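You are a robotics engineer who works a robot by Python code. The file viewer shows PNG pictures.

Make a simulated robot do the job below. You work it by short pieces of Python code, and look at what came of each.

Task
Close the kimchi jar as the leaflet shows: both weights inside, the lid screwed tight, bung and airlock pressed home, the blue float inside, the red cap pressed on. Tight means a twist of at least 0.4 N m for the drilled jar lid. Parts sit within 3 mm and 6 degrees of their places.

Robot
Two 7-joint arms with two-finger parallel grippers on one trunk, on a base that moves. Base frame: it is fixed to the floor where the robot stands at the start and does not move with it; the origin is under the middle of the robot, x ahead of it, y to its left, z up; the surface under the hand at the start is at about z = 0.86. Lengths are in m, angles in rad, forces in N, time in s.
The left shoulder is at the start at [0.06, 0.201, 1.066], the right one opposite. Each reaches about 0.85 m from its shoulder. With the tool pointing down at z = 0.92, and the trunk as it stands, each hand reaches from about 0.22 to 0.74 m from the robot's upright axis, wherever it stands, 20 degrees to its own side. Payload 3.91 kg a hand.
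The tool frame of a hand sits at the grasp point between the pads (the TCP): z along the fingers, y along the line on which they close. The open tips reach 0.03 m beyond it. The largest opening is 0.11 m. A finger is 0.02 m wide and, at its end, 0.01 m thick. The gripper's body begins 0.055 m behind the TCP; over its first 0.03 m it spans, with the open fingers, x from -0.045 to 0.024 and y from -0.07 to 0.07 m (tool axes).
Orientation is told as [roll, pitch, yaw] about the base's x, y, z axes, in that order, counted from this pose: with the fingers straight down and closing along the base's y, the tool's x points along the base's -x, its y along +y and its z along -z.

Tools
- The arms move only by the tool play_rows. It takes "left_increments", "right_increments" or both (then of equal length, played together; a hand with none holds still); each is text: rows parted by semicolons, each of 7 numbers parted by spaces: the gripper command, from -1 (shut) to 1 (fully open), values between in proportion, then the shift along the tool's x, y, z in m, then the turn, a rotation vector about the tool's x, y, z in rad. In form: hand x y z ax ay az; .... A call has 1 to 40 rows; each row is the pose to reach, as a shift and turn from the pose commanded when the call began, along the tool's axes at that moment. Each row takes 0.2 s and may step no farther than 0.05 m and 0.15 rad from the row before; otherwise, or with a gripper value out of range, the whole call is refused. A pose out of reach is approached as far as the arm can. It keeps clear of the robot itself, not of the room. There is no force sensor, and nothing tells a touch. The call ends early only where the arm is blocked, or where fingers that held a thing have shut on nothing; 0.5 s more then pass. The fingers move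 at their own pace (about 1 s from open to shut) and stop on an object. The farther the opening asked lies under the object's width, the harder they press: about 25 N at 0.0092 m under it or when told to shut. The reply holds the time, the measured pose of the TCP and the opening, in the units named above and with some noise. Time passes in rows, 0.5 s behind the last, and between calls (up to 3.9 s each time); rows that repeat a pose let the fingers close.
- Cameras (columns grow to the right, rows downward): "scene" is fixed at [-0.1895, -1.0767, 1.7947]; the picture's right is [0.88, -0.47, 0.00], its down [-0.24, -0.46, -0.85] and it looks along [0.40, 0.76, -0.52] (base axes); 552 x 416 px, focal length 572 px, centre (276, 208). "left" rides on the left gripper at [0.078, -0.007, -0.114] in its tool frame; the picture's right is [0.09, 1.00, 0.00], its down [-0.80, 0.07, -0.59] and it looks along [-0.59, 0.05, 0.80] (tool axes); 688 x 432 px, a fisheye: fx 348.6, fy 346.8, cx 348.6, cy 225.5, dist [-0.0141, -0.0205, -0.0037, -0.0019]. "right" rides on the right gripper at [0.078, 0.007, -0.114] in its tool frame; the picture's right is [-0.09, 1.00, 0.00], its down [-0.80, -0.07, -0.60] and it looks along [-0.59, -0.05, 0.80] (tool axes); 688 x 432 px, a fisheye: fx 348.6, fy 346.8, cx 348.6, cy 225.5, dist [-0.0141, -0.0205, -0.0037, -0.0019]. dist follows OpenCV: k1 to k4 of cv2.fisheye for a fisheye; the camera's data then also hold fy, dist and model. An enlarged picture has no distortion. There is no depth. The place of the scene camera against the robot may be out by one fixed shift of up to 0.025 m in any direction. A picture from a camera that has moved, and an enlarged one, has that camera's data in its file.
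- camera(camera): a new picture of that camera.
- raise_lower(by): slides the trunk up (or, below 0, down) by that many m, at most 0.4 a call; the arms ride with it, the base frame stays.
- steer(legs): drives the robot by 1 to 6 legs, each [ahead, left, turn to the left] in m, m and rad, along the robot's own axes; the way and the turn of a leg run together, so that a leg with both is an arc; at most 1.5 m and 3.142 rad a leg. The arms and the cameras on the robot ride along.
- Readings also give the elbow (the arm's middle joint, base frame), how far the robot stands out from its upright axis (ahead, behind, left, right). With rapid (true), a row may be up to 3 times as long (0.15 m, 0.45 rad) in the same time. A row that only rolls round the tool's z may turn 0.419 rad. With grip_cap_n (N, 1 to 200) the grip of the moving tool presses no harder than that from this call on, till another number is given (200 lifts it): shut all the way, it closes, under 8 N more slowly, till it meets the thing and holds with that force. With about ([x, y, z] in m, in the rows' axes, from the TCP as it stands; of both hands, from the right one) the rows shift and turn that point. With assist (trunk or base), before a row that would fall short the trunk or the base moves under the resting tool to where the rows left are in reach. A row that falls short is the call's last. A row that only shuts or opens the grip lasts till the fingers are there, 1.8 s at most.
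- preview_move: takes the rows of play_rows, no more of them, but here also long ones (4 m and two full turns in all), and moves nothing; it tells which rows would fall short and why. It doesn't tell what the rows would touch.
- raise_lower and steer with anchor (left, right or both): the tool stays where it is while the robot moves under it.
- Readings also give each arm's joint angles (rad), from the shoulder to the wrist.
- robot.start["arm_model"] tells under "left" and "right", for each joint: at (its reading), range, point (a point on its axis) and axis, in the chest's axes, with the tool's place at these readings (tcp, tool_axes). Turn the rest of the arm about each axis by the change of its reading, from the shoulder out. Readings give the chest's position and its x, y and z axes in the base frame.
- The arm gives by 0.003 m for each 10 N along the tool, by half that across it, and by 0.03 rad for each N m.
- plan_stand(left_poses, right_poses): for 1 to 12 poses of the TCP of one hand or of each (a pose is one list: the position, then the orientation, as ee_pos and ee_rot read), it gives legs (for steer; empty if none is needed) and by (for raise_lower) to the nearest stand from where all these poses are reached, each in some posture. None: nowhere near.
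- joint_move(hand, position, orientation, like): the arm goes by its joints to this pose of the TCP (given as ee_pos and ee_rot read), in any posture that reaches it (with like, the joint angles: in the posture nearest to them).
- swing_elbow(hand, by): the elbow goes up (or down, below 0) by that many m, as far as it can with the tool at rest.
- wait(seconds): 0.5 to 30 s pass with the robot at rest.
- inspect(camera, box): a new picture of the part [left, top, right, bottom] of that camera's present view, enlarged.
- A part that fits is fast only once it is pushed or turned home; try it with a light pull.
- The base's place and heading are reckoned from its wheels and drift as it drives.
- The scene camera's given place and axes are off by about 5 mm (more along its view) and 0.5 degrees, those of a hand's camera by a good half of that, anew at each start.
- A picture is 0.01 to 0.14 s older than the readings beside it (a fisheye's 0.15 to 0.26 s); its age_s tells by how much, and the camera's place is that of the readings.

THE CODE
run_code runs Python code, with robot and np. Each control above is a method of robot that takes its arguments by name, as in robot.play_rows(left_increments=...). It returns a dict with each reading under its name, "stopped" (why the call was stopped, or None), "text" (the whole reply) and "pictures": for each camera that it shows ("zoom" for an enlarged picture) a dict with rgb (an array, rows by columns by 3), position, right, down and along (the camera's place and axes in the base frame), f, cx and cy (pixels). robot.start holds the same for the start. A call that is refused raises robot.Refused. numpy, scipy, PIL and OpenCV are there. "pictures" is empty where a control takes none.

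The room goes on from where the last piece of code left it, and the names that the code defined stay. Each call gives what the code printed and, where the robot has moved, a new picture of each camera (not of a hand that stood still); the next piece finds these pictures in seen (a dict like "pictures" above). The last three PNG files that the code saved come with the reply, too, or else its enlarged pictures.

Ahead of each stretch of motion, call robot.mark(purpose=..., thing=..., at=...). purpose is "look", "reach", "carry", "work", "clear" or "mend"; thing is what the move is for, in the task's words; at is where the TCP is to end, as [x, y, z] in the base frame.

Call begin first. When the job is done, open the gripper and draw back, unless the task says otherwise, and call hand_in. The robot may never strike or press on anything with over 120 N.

Request:
begin()

```text
The code runs in /workdir/runs/start0.
clock: 0.0
left_ee_pos: [0.3452, 0.2828, 1.1596]
left_ee_rot: [0.0, 0.002, 0.0]
left_gripper_width: 0.1098
left_joint angles: [0.037, -0.077, 0.122, 1.735, -0.34, 1.517, 0.11]
left_elbow: [0.0335, 0.3149, 1.3831]
right_ee_pos: [0.3719, -0.0663, 1.1537]
right_ee_rot: [-0.002, 0.004, 0.0]
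right_gripper_width: 0.11
right_joint angles: [-0.677, 0.265, -0.052, 1.623, -0.271, 1.466, 0.681]
right_elbow: [0.1285, -0.2615, 1.3912]
trunk travel left (down, up): [-0.51, 0.08]
robot x, y, heading: [0.0002, 0.0031, 0.001]
stands out: [0.424, 0.287, 0.38, 0.332]
chest position: [0.0018, 0.0016, 1.0664]
chest axes: [[1.0, 0.0, -0.0011], [0.0, 1.0, -0.0005], [0.0011, 0.0005, 1.0]]
at 0 s; pictures: scene, right, left
```

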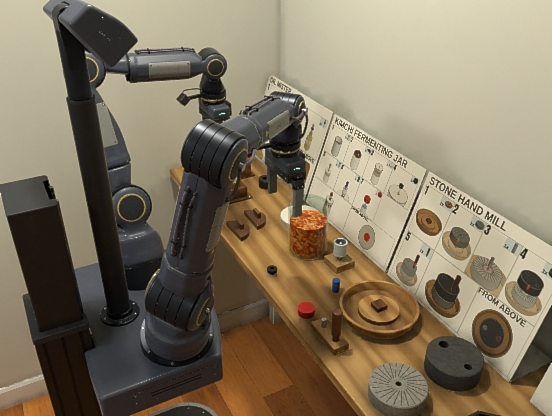

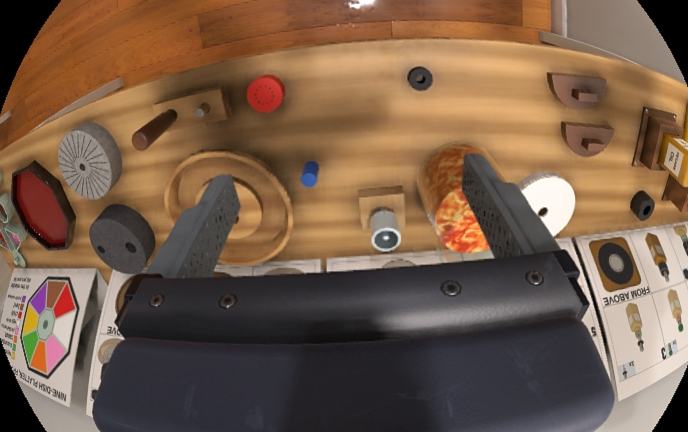

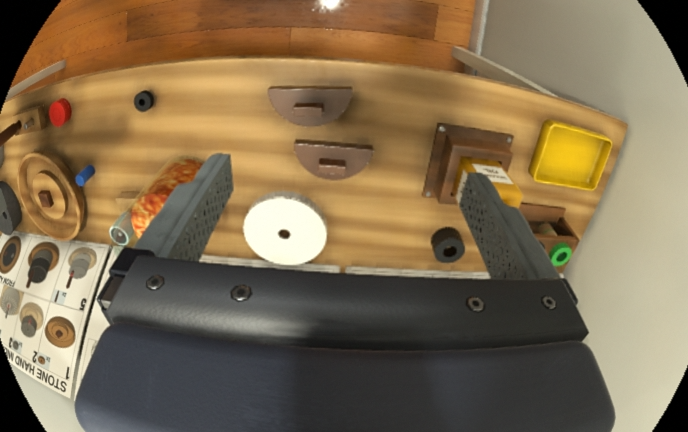

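```python
from PIL import Image
print(robot.start.keys())
for k,v in robot.start['pictures'].items():
    print(k,{a:(b if a!='rgb' else b.shape) for a,b in v.items()})
print(robot.start['arm_model'])
r=robot.inspect(camera='scene',box=[310,105,430,275])
Image.fromarray(r['pictures']['zoom']['rgb']).save('a.png')
print(r['text'])
r=robot.inspect(camera='scene',box=[320,110,420,205])
Image.fromarray(r['pictures']['zoom']['rgb']).save('b.png')
r=robot.inspect(camera='scene',box=[310,170,410,270])
Image.fromarray(r['pictures']['zoom']['rgb']).save('c.png')
```

```text
dict_keys(['stopped', 'text', 'clock', 'left_ee_pos', 'left_ee_rot', 'left_gripper_width', 'left_joint angles', 'left_elbow', 'right_ee_pos', 'right_ee_rot', 'right_gripper_width', 'right_joint angles', 'right_elbow', 'trunk travel left (down, up)', 'robot x, y, heading', 'stands out', 'chest position', 'chest axes', 'pictures', 'arm_model'])
scene {'position': array([-0.1895, -1.0767,  1.7947]), 'right': array([ 0.8846, -0.4664,  0.    ]), 'down': array([-0.2425, -0.4599, -0.8542]), 'along': array([ 0.3984,  0.7556, -0.5199]), 'f': 571.5, 'cx': 276.0, 'cy': 208.0, 'age_s': 0.064, 'rgb': (416, 552, 3)}
right {'position': array([ 0.293 , -0.0578,  1.2669]), 'right': array([ 8.860e-02,  9.961e-01, -7.000e-04]), 'down': array([ 0.8021, -0.0709,  0.593 ]), 'along': array([ 0.5906, -0.0531, -0.8052]), 'f': 348.6, 'cx': 348.6, 'cy': 225.5, 'fy': 346.8, 'dist': array([-0.0141, -0.0205, -0.0037, -0.0019]), 'model': 'fisheye', 'age_s': 0.243, 'rgb': (432, 688, 3)}
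left {'position': array([0.2672, 0.2773, 1.2752]), 'right': array([-0.0875,  0.9961,  0.0024]), 'down': array([0.8013, 0.069 , 0.5943]), 'along': array([ 0.5918,  0.0539, -0.8043]), 'f': 348.6, 'cx': 348.6, 'cy': 225.5, 'fy': 346.8, 'dist': array([-0.0141, -0.0205, -0.0037, -0.0019]), 'model': 'fisheye', 'age_s': 0.193, 'rgb': (432, 688, 3)}
{'left': {'at': [0.03648, -0.07679, 0.12252, 1.73486, -0.33982, 1.51721, 0.10978], 'range': [[-2.25147, 2.25147], [-1.46608, 2.05949], [-2.56563, 2.56563], [0.03491, 2.6529], [-2.86234, 2.86234], [-2.00713, 2.00713], [-3.00197, 3.00197]], 'point': [[0.059, 0.1458, -0.1508], [0.0588, 0.2009, 0.0004], [0.0509, 0.2353, 0.0955], [0.0325, 0.3155, 0.3173], [0.1316, 0.3045, 0.3121], [0.3422, 0.2813, 0.301], [0.3423, 0.2814, 0.231]], 'axis': [[-0.0011, 0.3425, 0.9395], [-0.0361, 0.9389, -0.3423], [0.0777, -0.3388, -0.9376], [0.0859, 0.9393, -0.3323], [-0.9926, 0.1094, 0.0524], [0.1095, 0.994, 0.0006], [-0.0012, -0.0005, 1.0]], 'slides': [False, False, False, False, False, False, False], 'tcp': [0.3425, 0.2814, 0.0959], 'tool_axes': [[-1.0, 0.0, -0.0012], [0.0, 1.0, 0.0005], [0.0012, 0.0005, -1.0]]}, 'right': {'at': [-0.67632, 0.26529, -0.05253, 1.62385, -0.26965, 1.46643, 0.68155], 'range': [[-2.25147, 2.25147], [-1.46608, 2.05949], [-2.56563, 2.56563], [0.03491, 2.6529], [-2.86234, 2.86234], [-2.00713, 2.00713], [-3.00197, 3.00197]], 'point': [[0.059, -0.1466, -0.151], [0.0588, -0.2019, 0.0002], [0.0794, -0.2199, 0.0978], [0.1275, -0.2618, 0.3257], [0.2047, -0.1992, 0.3154], [0.3686, -0.0663, 0.2935], [0.3687, -0.0663, 0.2235]], 'axis': [[0.0011, 0.3433, -0.9392], [-0.6263, 0.7324, 0.267], [0.2034, -0.1772, 0.963], [-0.5859, 0.766, 0.2647], [0.7726, 0.6265, -0.103], [-0.6299, 0.7767, -0.0004], [0.0012, 0.0005, -1.0]], 'slides': [False, False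, False, False, False, False, False], 'tcp': [0.3688, -0.0662, 0.0885], 'tool_axes': [[-1.0, 0.0001, -0.0012], [0.0001, 1.0, 0.0005], [0.0012, 0.0005, -1.0]]}}
2.45 times; it has an f, cx and cy of its own
at 0 s; pictures: a.png, b.png, c.png
```

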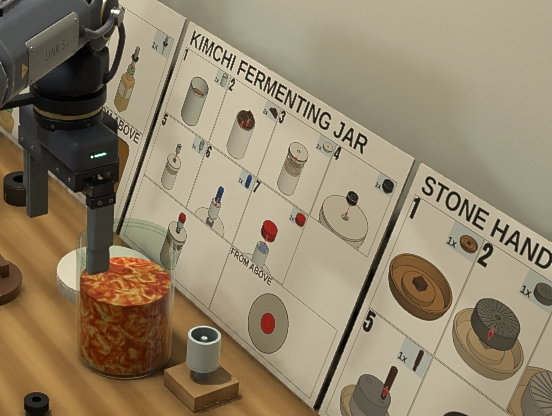

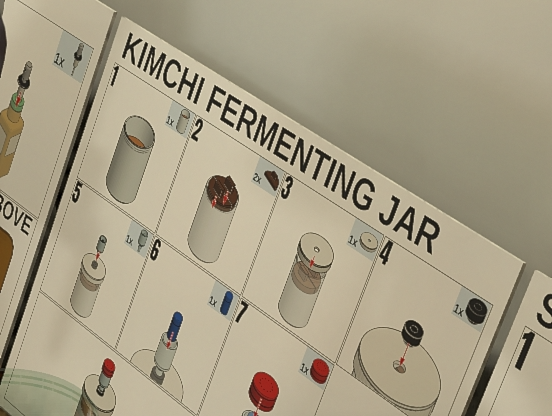

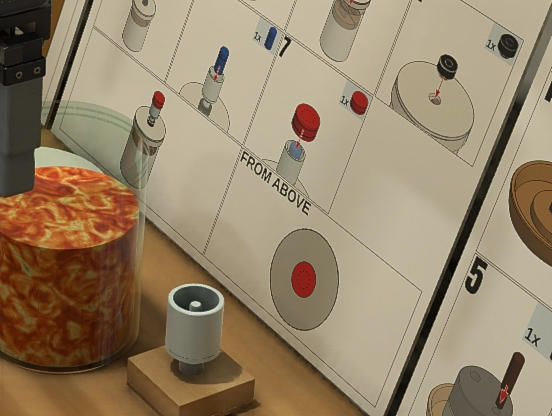

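```python
def zoom(cam,box,name=None,up=1):
    r=robot.inspect(camera=cam,box=list(box))
    p=r['pictures']['zoom']
    if name:
        im=Image.fromarray(p['rgb'])
        if up!=1: im=im.resize((int(im.width*up),int(im.height*up)),Image.LANCZOS)
        im.save(name)
    return p
p=zoom('scene',[325,125,385,175],'a.png',2)
p=zoom('scene',[315,160,385,215],'b.png',2)
p=zoom('scene',[355,150,425,215],'c.png',2)
```

```text
at 0 s; pictures: a.png, b.png, c.png
```

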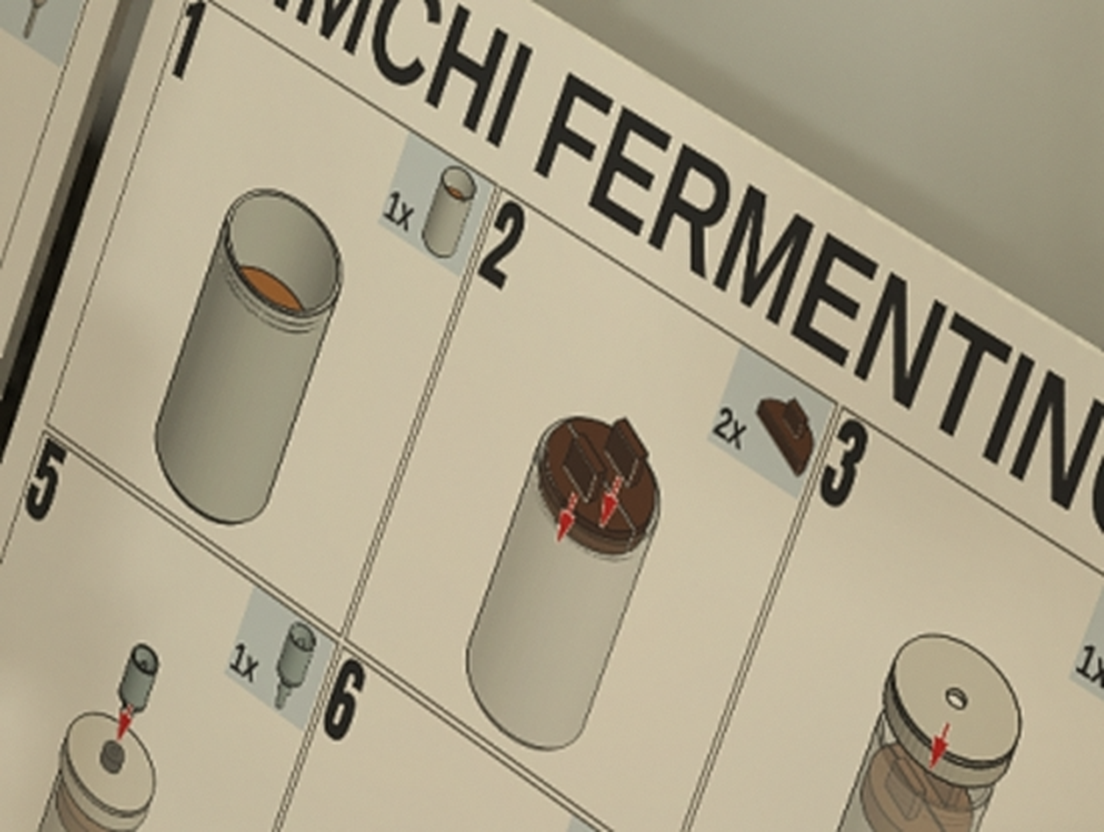

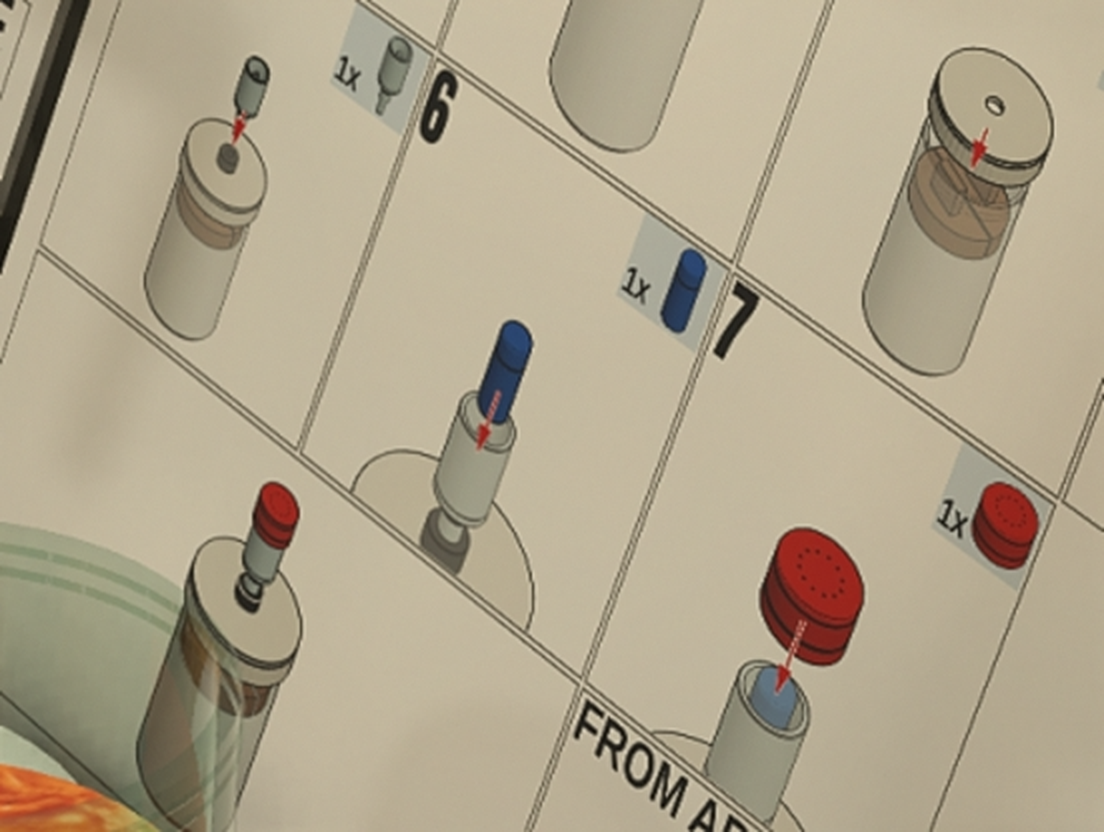

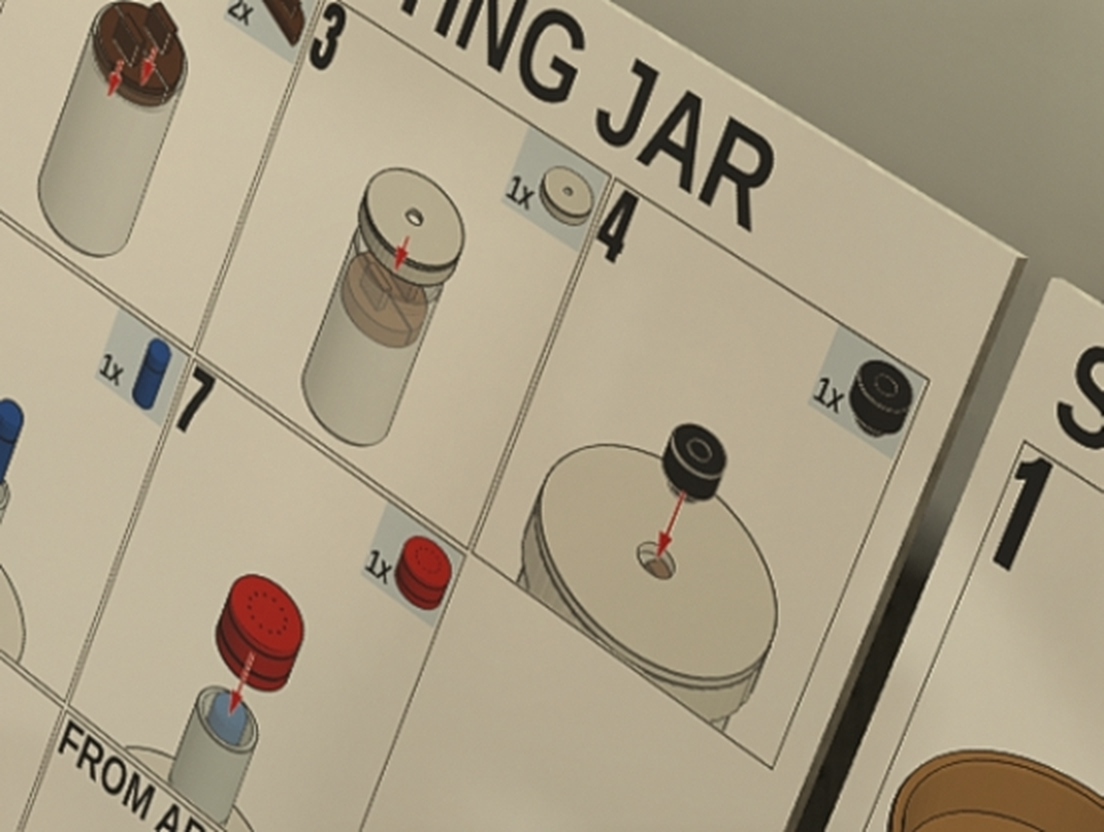

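```python
p=zoom('scene',[210,180,310,255],'a.png',2)
p=zoom('scene',[265,190,365,280],'b.png',2)
p=zoom('scene',[255,245,365,335],'c.png',2)
```

```text
at 0 s; pictures: a.png, b.png, c.png
```

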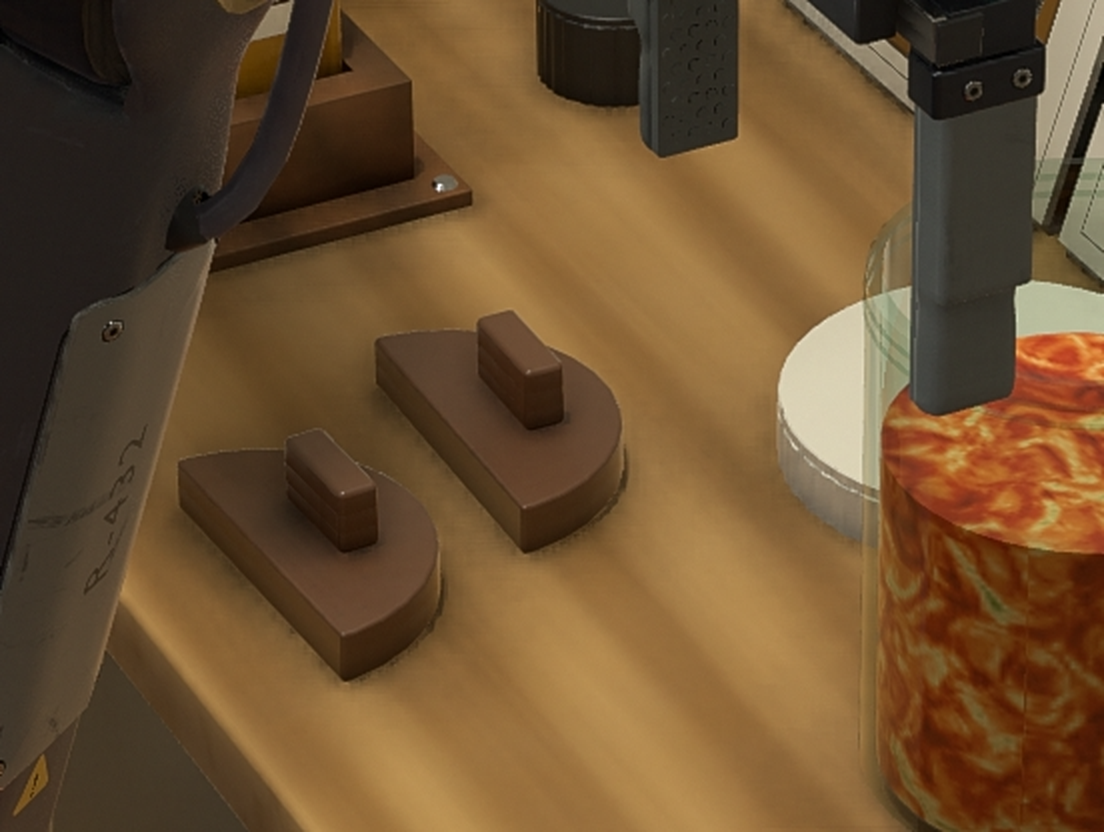

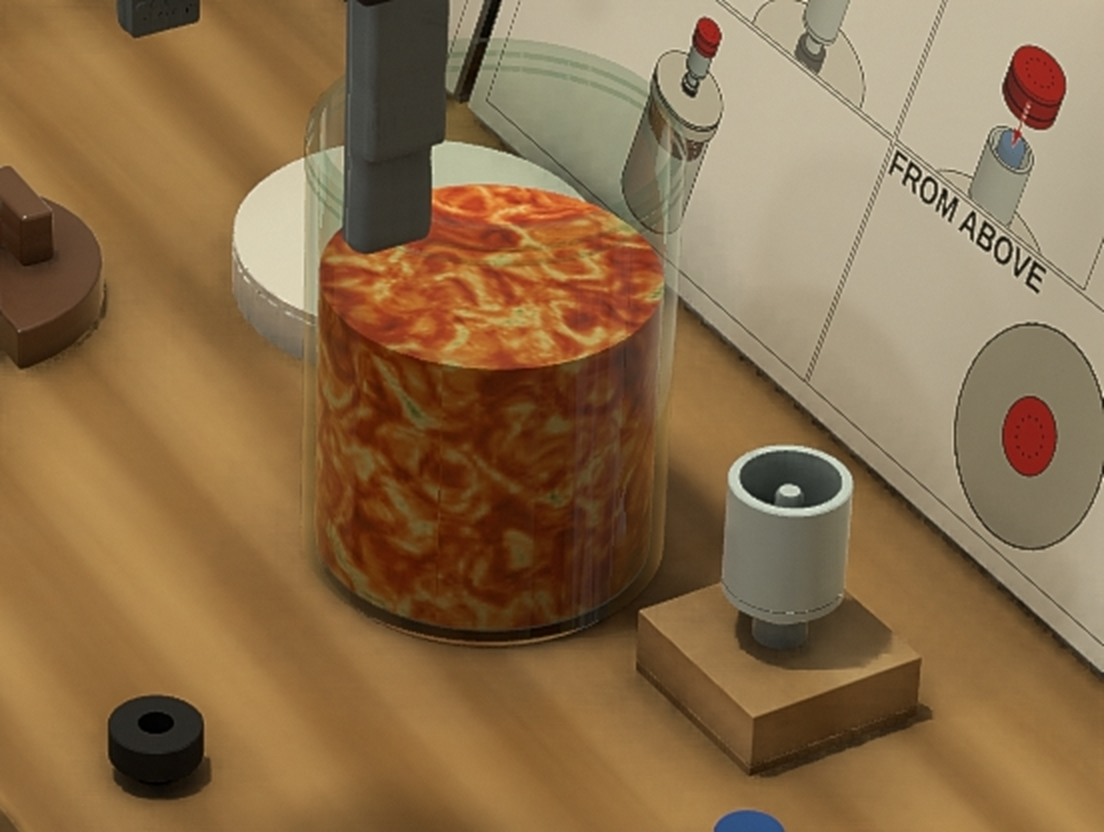

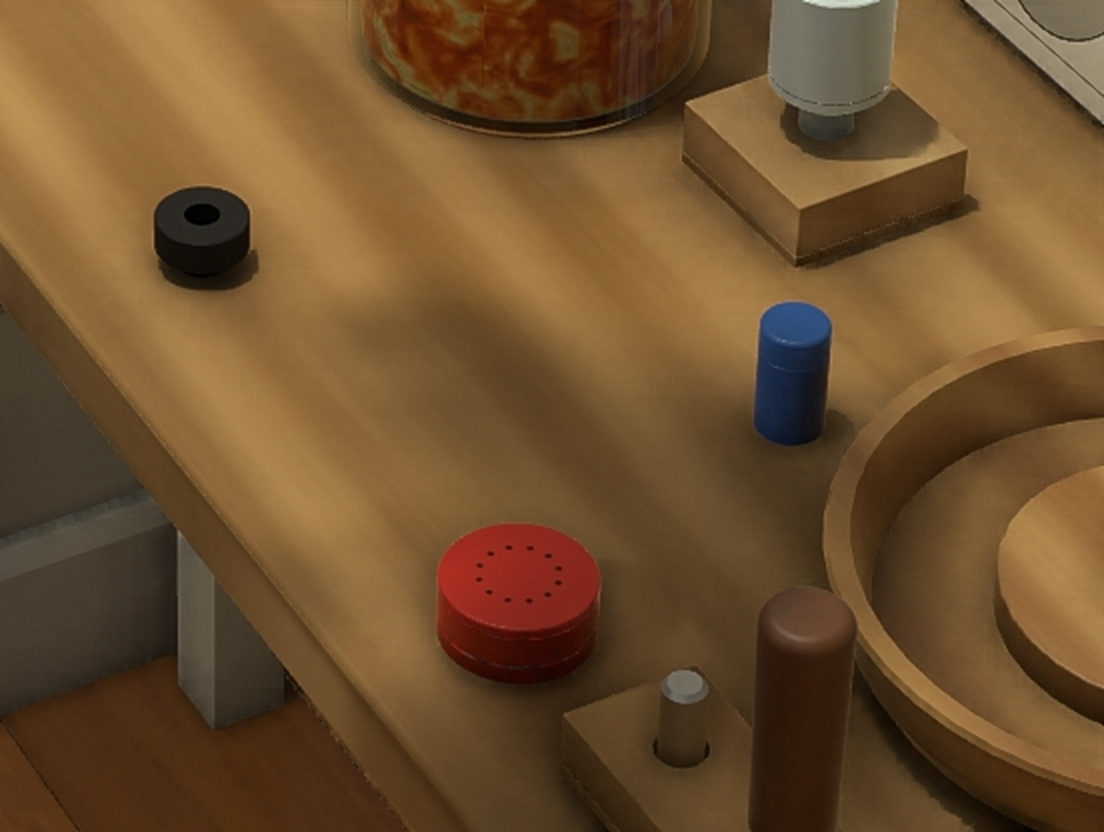

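```python
import cv2
def ray(p,u,v):
    f=p['f']; fy=p.get('fy',f)
    x=(u-p['cx'])/f; y=(v-p['cy'])/fy
    if p.get('model')=='fisheye':
        k=p['dist']; thd=np.hypot(x,y); th=thd
        for _ in range(20):
            th=th-(th*(1+k[0]*th**2+k[1]*th**4+k[2]*th**6+k[3]*th**8)-thd)/(1+3*k[0]*th**2+5*k[1]*th**4+7*k[2]*th**6+9*k[3]*th**8)
        s=np.sin(th)/max(thd,1e-9); d=np.array([x*s,y*s,np.cos(th)])
    else: d=np.array([x,y,1.])
    w=d[0]*np.array(p['right'])+d[1]*np.array(p['down'])+d[2]*np.array(p['along'])
    return np.array(p['position']),w/np.linalg.norm(w)
def proj(p,X):
    X=np.atleast_2d(X)-np.array(p['position'])
    x=X@np.array(p['right']);y=X@np.array(p['down']);z=X@np.array(p['along'])
    f=p['f']; fy=p.get('fy',f)
    if p.get('model')=='fisheye':
        k=p['dist']; r=np.hypot(x,y); th=np.arctan2(r,z)
        thd=th*(1+k[0]*th**2+k[1]*th**4+k[2]*th**6+k[3]*th**8)
        return np.stack([p['cx']+f*x/r*thd,p['cy']+fy*y/r*thd],1)
    return np.stack([p['cx']+f*x/z,p['cy']+fy*y/z],1)
def onz(p,u,v,z):
    o,d=ray(p,u,v); return o+d*(z-o[2])/d[2]
def tri(*rs):
    A=np.zeros((3,3));b=np.zeros(3)
    for o,d in rs:
        M=np.eye(3)-np.outer(d,d);A+=M;b+=M@o
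    X=np.linalg.solve(A,b)
    return X,[round(float(np.linalg.norm(np.cross(X-o,d))),4) for o,d in rs]
np.set_printoptions(precision=4,suppress=True)
Z={}
Z['Lw']=zoom('left',[250,70,400,190],'a.png',1.5)
Z['Llid']=zoom('left',[210,175,360,280],'b.png',1.5)
Z['Rw']=zoom('right',[510,55,660,170],'c.png',1.5)
for k,v in Z.items(): print(k,{a:(b if a!='rgb' else b.shape) for a,b in v.items()})
```

```text
Lw {'position': array([0.2672, 0.2773, 1.2752]), 'right': array([-0.0875,  0.9961,  0.0024]), 'down': array([0.8013, 0.069 , 0.5943]), 'along': array([ 0.5918,  0.0539, -0.8043]), 'f': 1447.3, 'cx': 455.7, 'cy': 779.4, 'age_s': 0.193, 'rgb': (688, 688, 3)}
Llid {'position': array([0.2672, 0.2773, 1.2752]), 'right': array([-0.0875,  0.9961,  0.0024]), 'down': array([0.8013, 0.069 , 0.5943]), 'along': array([ 0.5918,  0.0539, -0.8043]), 'f': 1500.9, 'cx': 638.3, 'cy': 334.5, 'age_s': 0.193, 'rgb': (688, 688, 3)}
Rw {'position': array([ 0.293 , -0.0578,  1.2669]), 'right': array([ 0.0886,  0.9961, -0.0007]), 'down': array([ 0.8021, -0.0709,  0.593 ]), 'along': array([ 0.5906, -0.0531, -0.8052]), 'f': 614.3, 'cx': -311.3, 'cy': 672.6, 'age_s': 0.243, 'rgb': (688, 688, 3)}
at 0 s; pictures: a.png, b.png, c.png
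```

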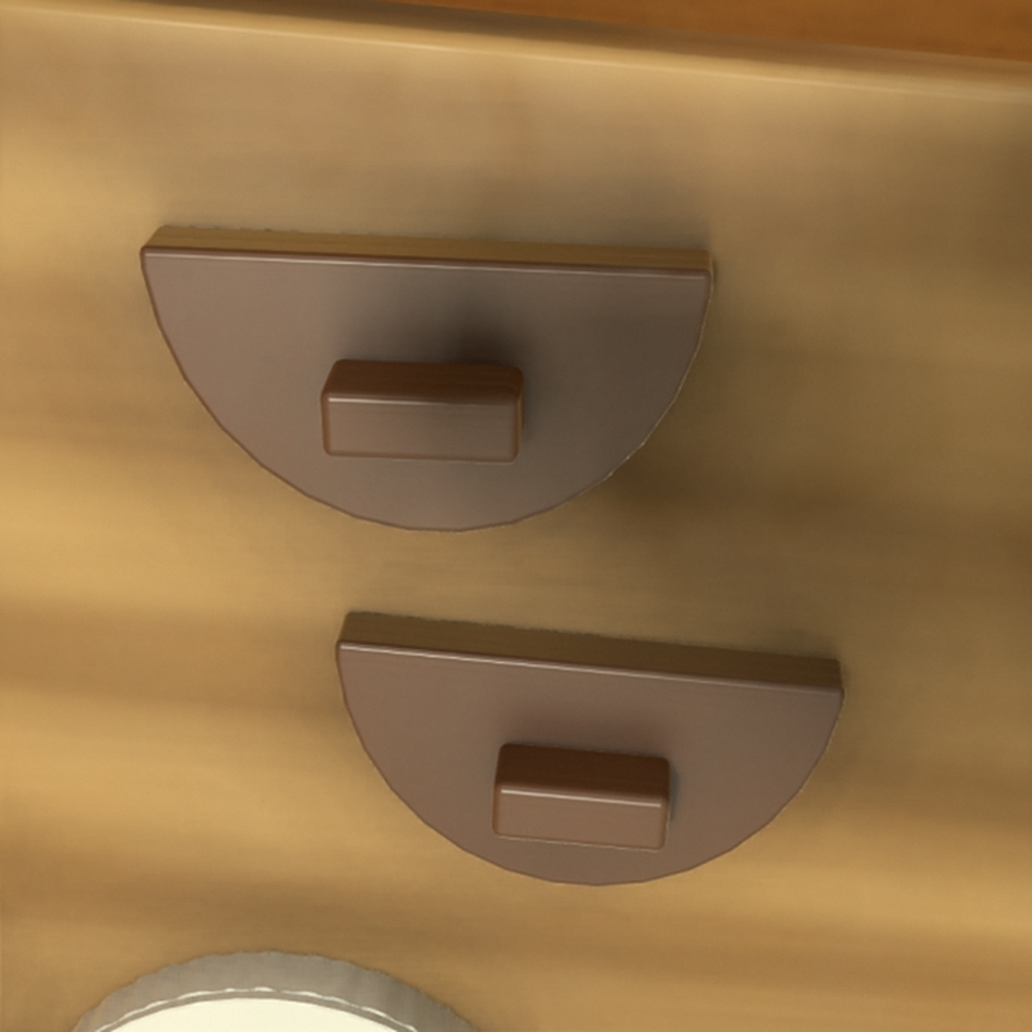

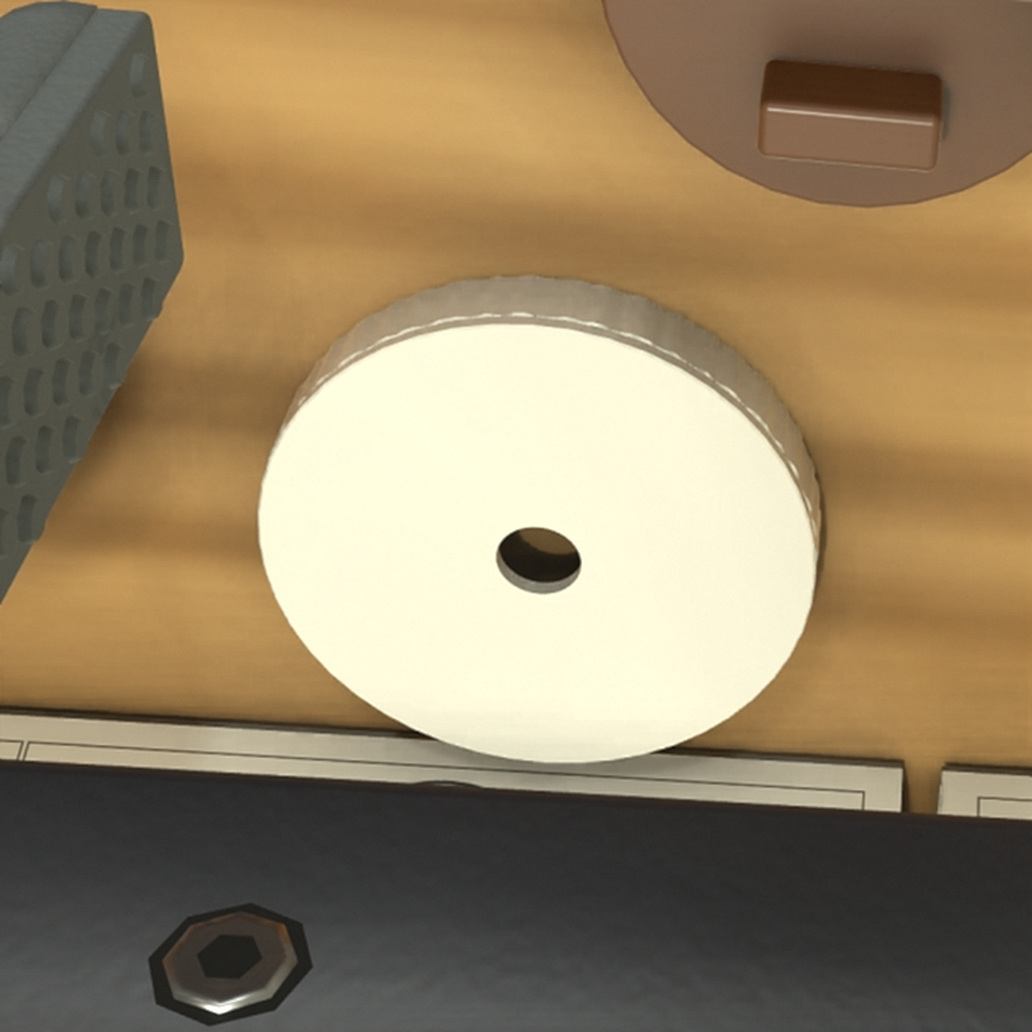

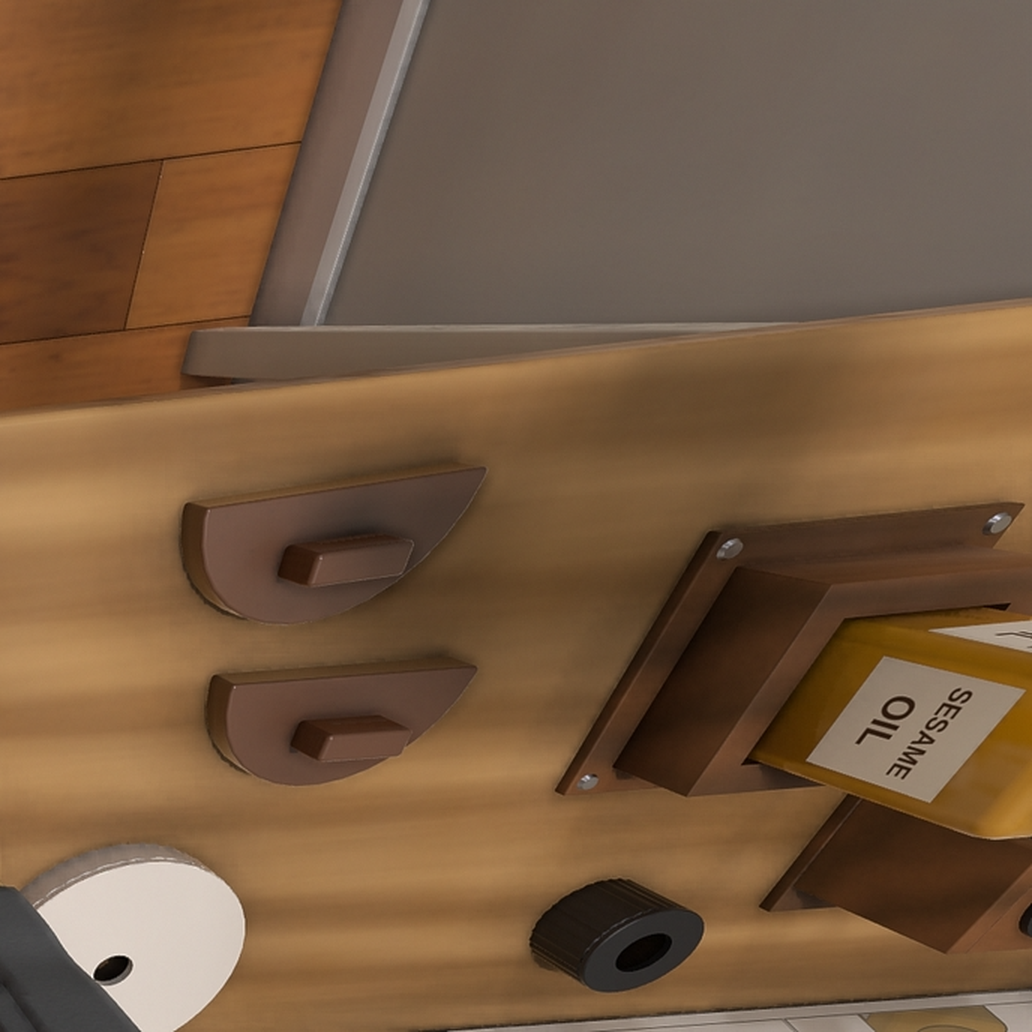

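```python
Z['Rjar']=zoom('right',[380,125,560,275],'a.png',1.5)
Z['Rair']=zoom('right',[285,150,435,260],'b.png',1.5)
Z['Ljar']=zoom('left',[90,140,240,260],'c.png',1.5)
```

```text
at 0 s; pictures: a.png, b.png, c.png
```

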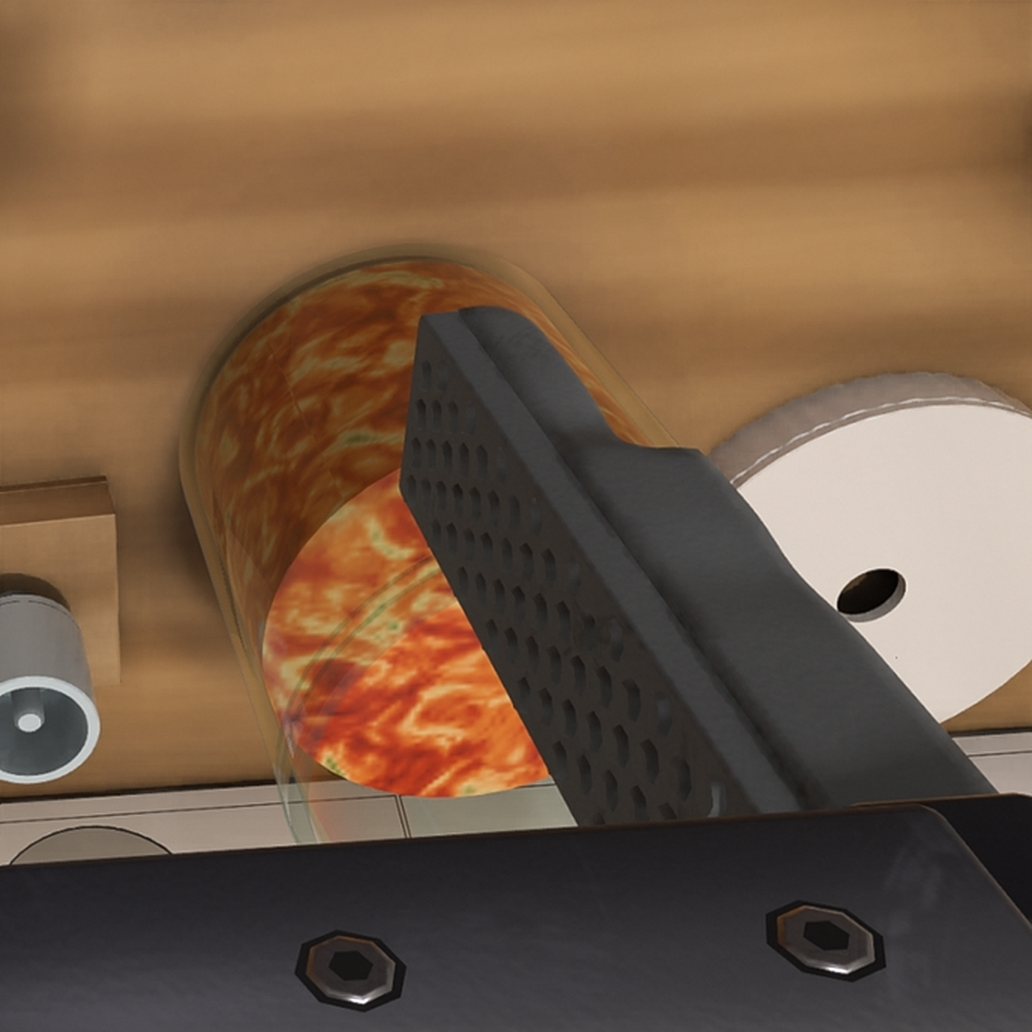

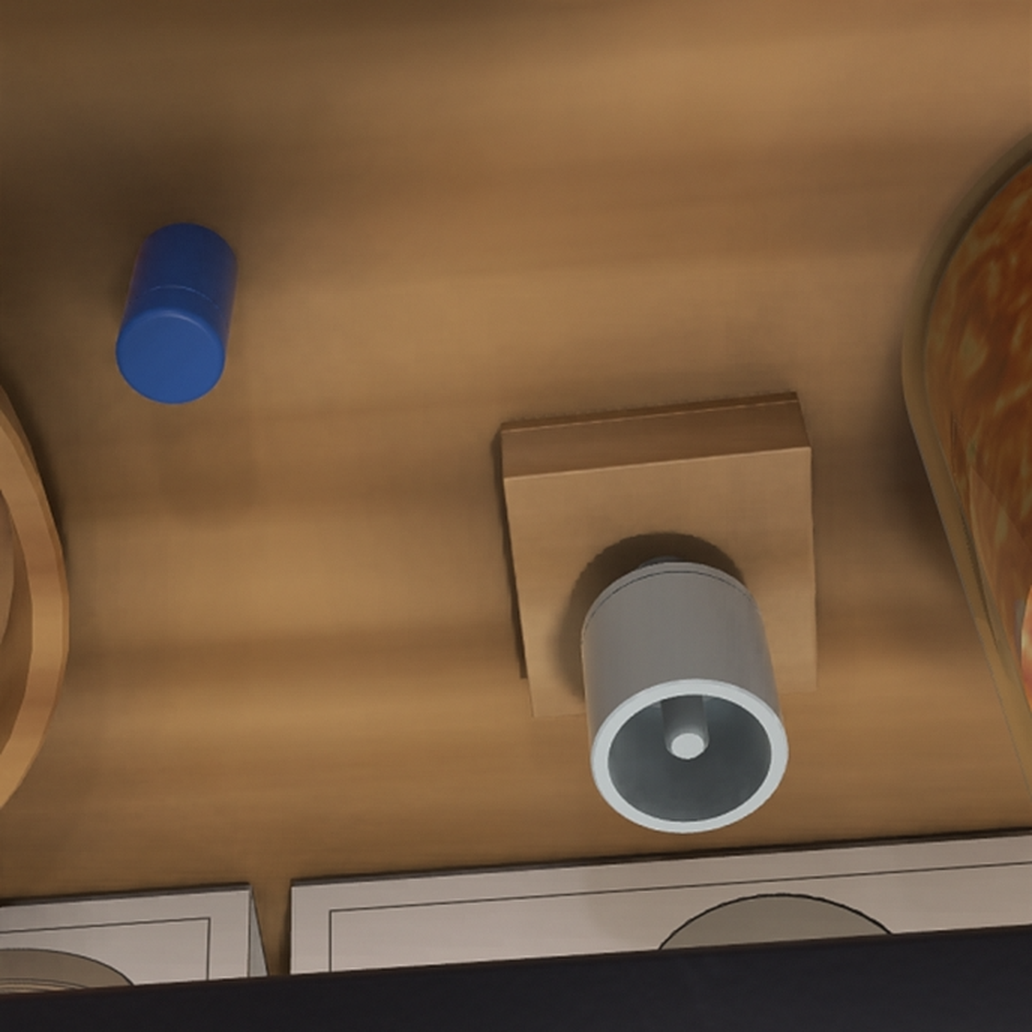

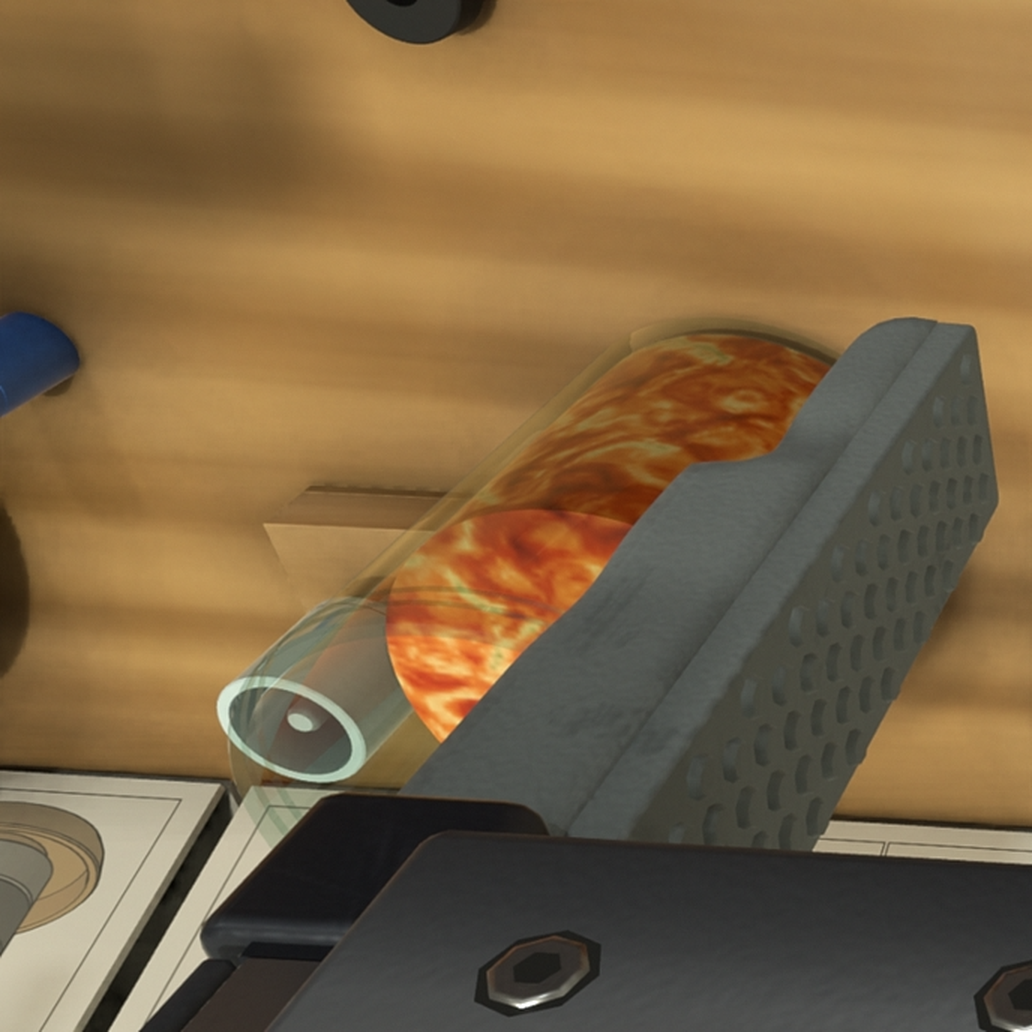

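```python
Z['Lsm']=zoom('left',[40,80,170,200],'a.png',1.5)
Z['Rbung']=zoom('right',[380,40,460,120],'b.png',1.5)
Z['Rcap']=zoom('right',[225,55,305,135],'c.png',1.5)
Z['Sw']=zoom('scene',[210,180,310,255])
Z['Sjar']=zoom('scene',[265,190,365,280])
Z['Ssm']=zoom('scene',[255,245,365,335])
```

```text
at 0 s; pictures: a.png, b.png, c.png
```

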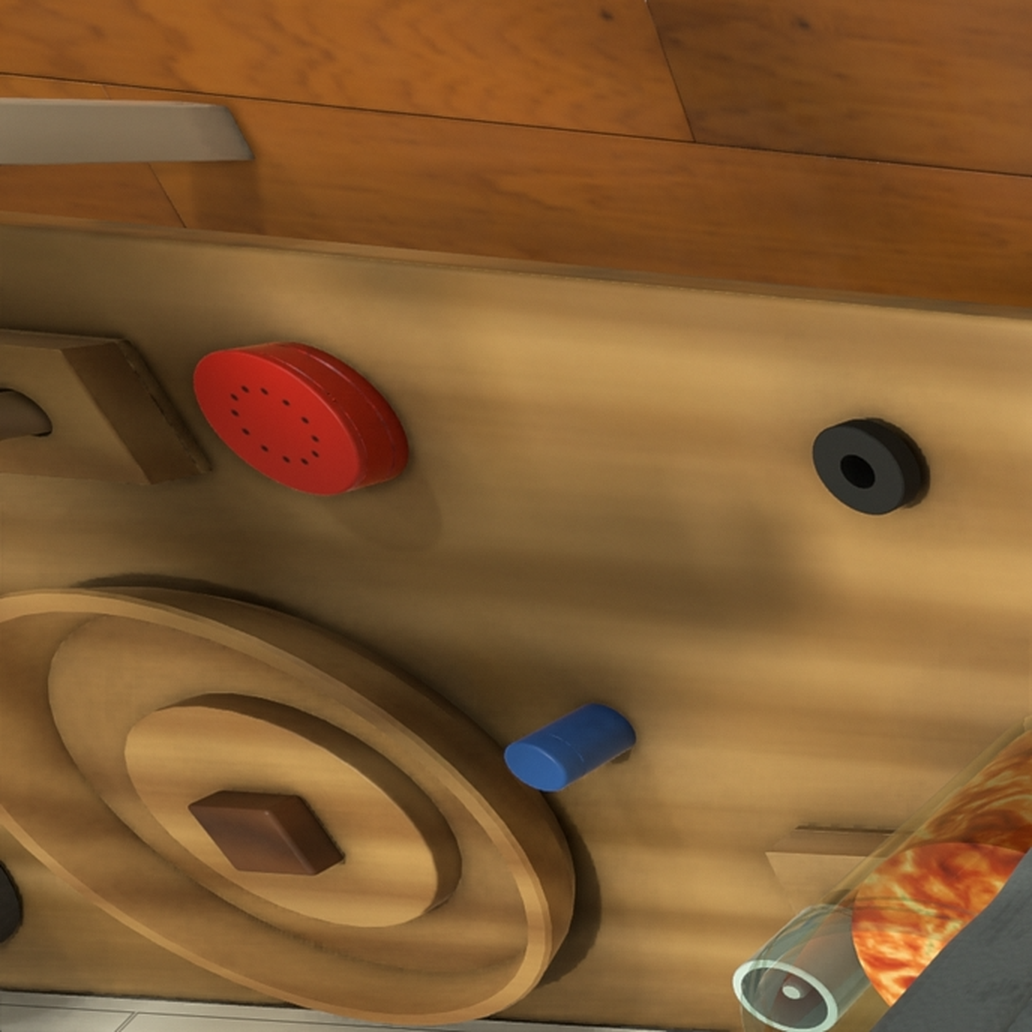

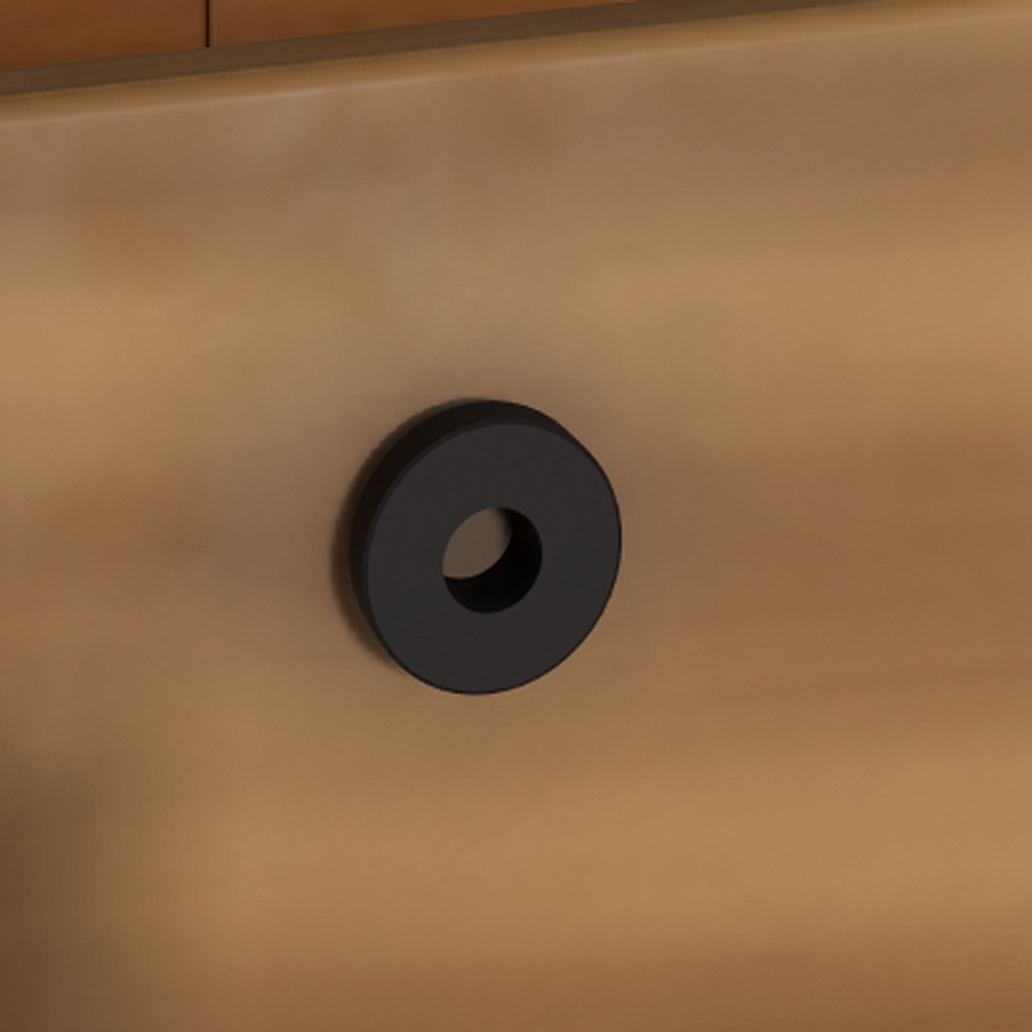

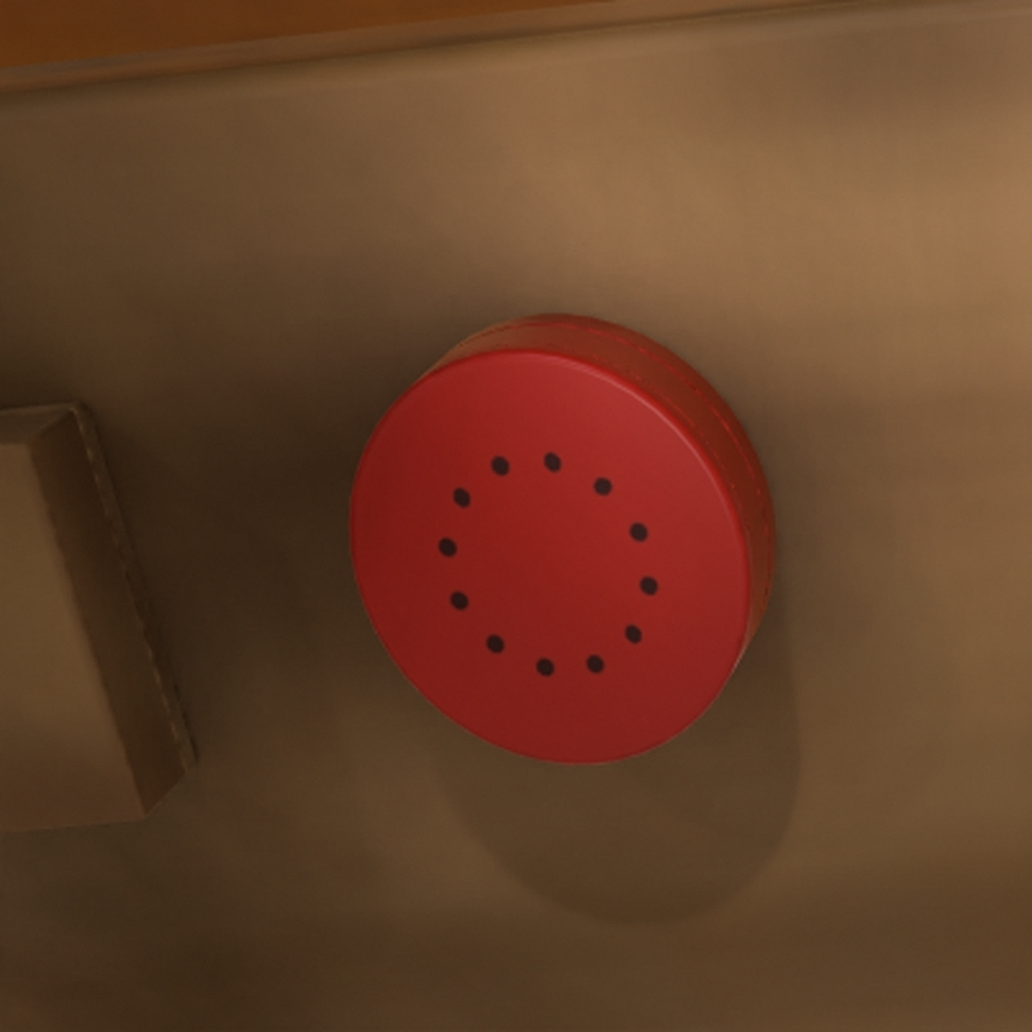

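```python
def R_(k,u,v,s=None):
    if s is None: s=2 if k[0]=='S' else 1.5
    return ray(Z[k],u/s,v/s)
obs={
'bung':[('Lsm',857,471),('Rbung',492,560),('Sjar',155.5,722),('Ssm',202,214)],
'cap':[('Lsm',275,426),('Rcap',548,567),('Ssm',519,574)],
'float':[('Lsm',535,766),('Rair',170,357),('Ssm',795.5,323)],
'airpin':[('Ljar',301,720),('Rair',687,745),('Sjar',790,491)],
'airtop':[('Ljar',292,729),('Rair',689,757),('Sjar',790,480)],
'lidhole':[('Llid',539,560),('Rjar',871,595)],
'w1a':[('Lw',143,250),('Rw',206,509),('Sw',343,637)],
'w1b':[('Lw',711,273),('Rw',486,467),('Sw',179,462)],
'w2a':[('Lw',338,645),('Rw',234,686),('Sw',523,509)],
'w2b':[('Lw',843,692),('Rw',477,667),('Sw',376,339)],
'h1':[('Lw',421,430),('Rw',362,563),('Sw',331,462)],
'h2':[('Lw',581,818),('Rw',365,745),('Sw',520,342)],
'blk':[('Ljar',263,523),('Rair',504,478),('Sjar',755,716)],
'blkb':[('Ljar',309,487),('Rair',501,424),('Sjar',752,771)],
}
for n,o in obs.items():
    X,e=tri(*[R_(*a) for a in o if a[0][0]!='S'])
    s=''
    for a in o:
        if a[0][0]=='S':
            oo,d=R_(*a); v=(X-oo)-d*((X-oo)@d); s+=' '+str(v)
    print(n,X,e,s)
```

```text
bung [0.3822 0.0164 0.8767] [0.0005, 0.0005]  [0.0107 0.0068 0.0144] [0.0106 0.0069 0.0145]
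cap [ 0.3832 -0.1623  0.8815] [0.0003, 0.0003]  [0.0116 0.009  0.0158]
float [ 0.493  -0.1238  0.8971] [0.0007, 0.0007]  [0.0105 0.0083 0.0164]
airpin [ 0.5624 -0.0352  0.9334] [0.0011, 0.0011]  [0.01   0.007  0.0166]
airtop [ 0.5623 -0.0352  0.9373] [0.0012, 0.0012]  [0.01   0.0069 0.0166]
lidhole [0.581  0.2124 0.879 ] [0.0014, 0.0014] 
w1a [0.371  0.1921 0.872 ] [0.0009, 0.0009]  [0.0095 0.0062 0.0139]
w1b [0.3662 0.2919 0.8709] [0.001, 0.001]  [0.0083 0.0061 0.0137]
w2a [0.4406 0.2259 0.8734] [0.0012, 0.0012]  [0.0099 0.0064 0.0154]
w2b [0.4422 0.3254 0.8719] [0.0014, 0.0014]  [0.0088 0.0061 0.0149]
h1 [0.391  0.243  0.8927] [0.0013, 0.0013]  [0.0089 0.0064 0.0148]
h2 [0.4637 0.2754 0.8925] [0.0014, 0.0014]  [0.009  0.0061 0.0154]
blk [ 0.5333 -0.0657  0.8828] [0.0011, 0.0011]  [0.01   0.0079 0.0162]
blkb [ 0.5336 -0.0658  0.8618] [0.0011, 0.0011]  [0.0099 0.0075 0.0154]
at 0 s; pictures: none, as the robot has not moved
```

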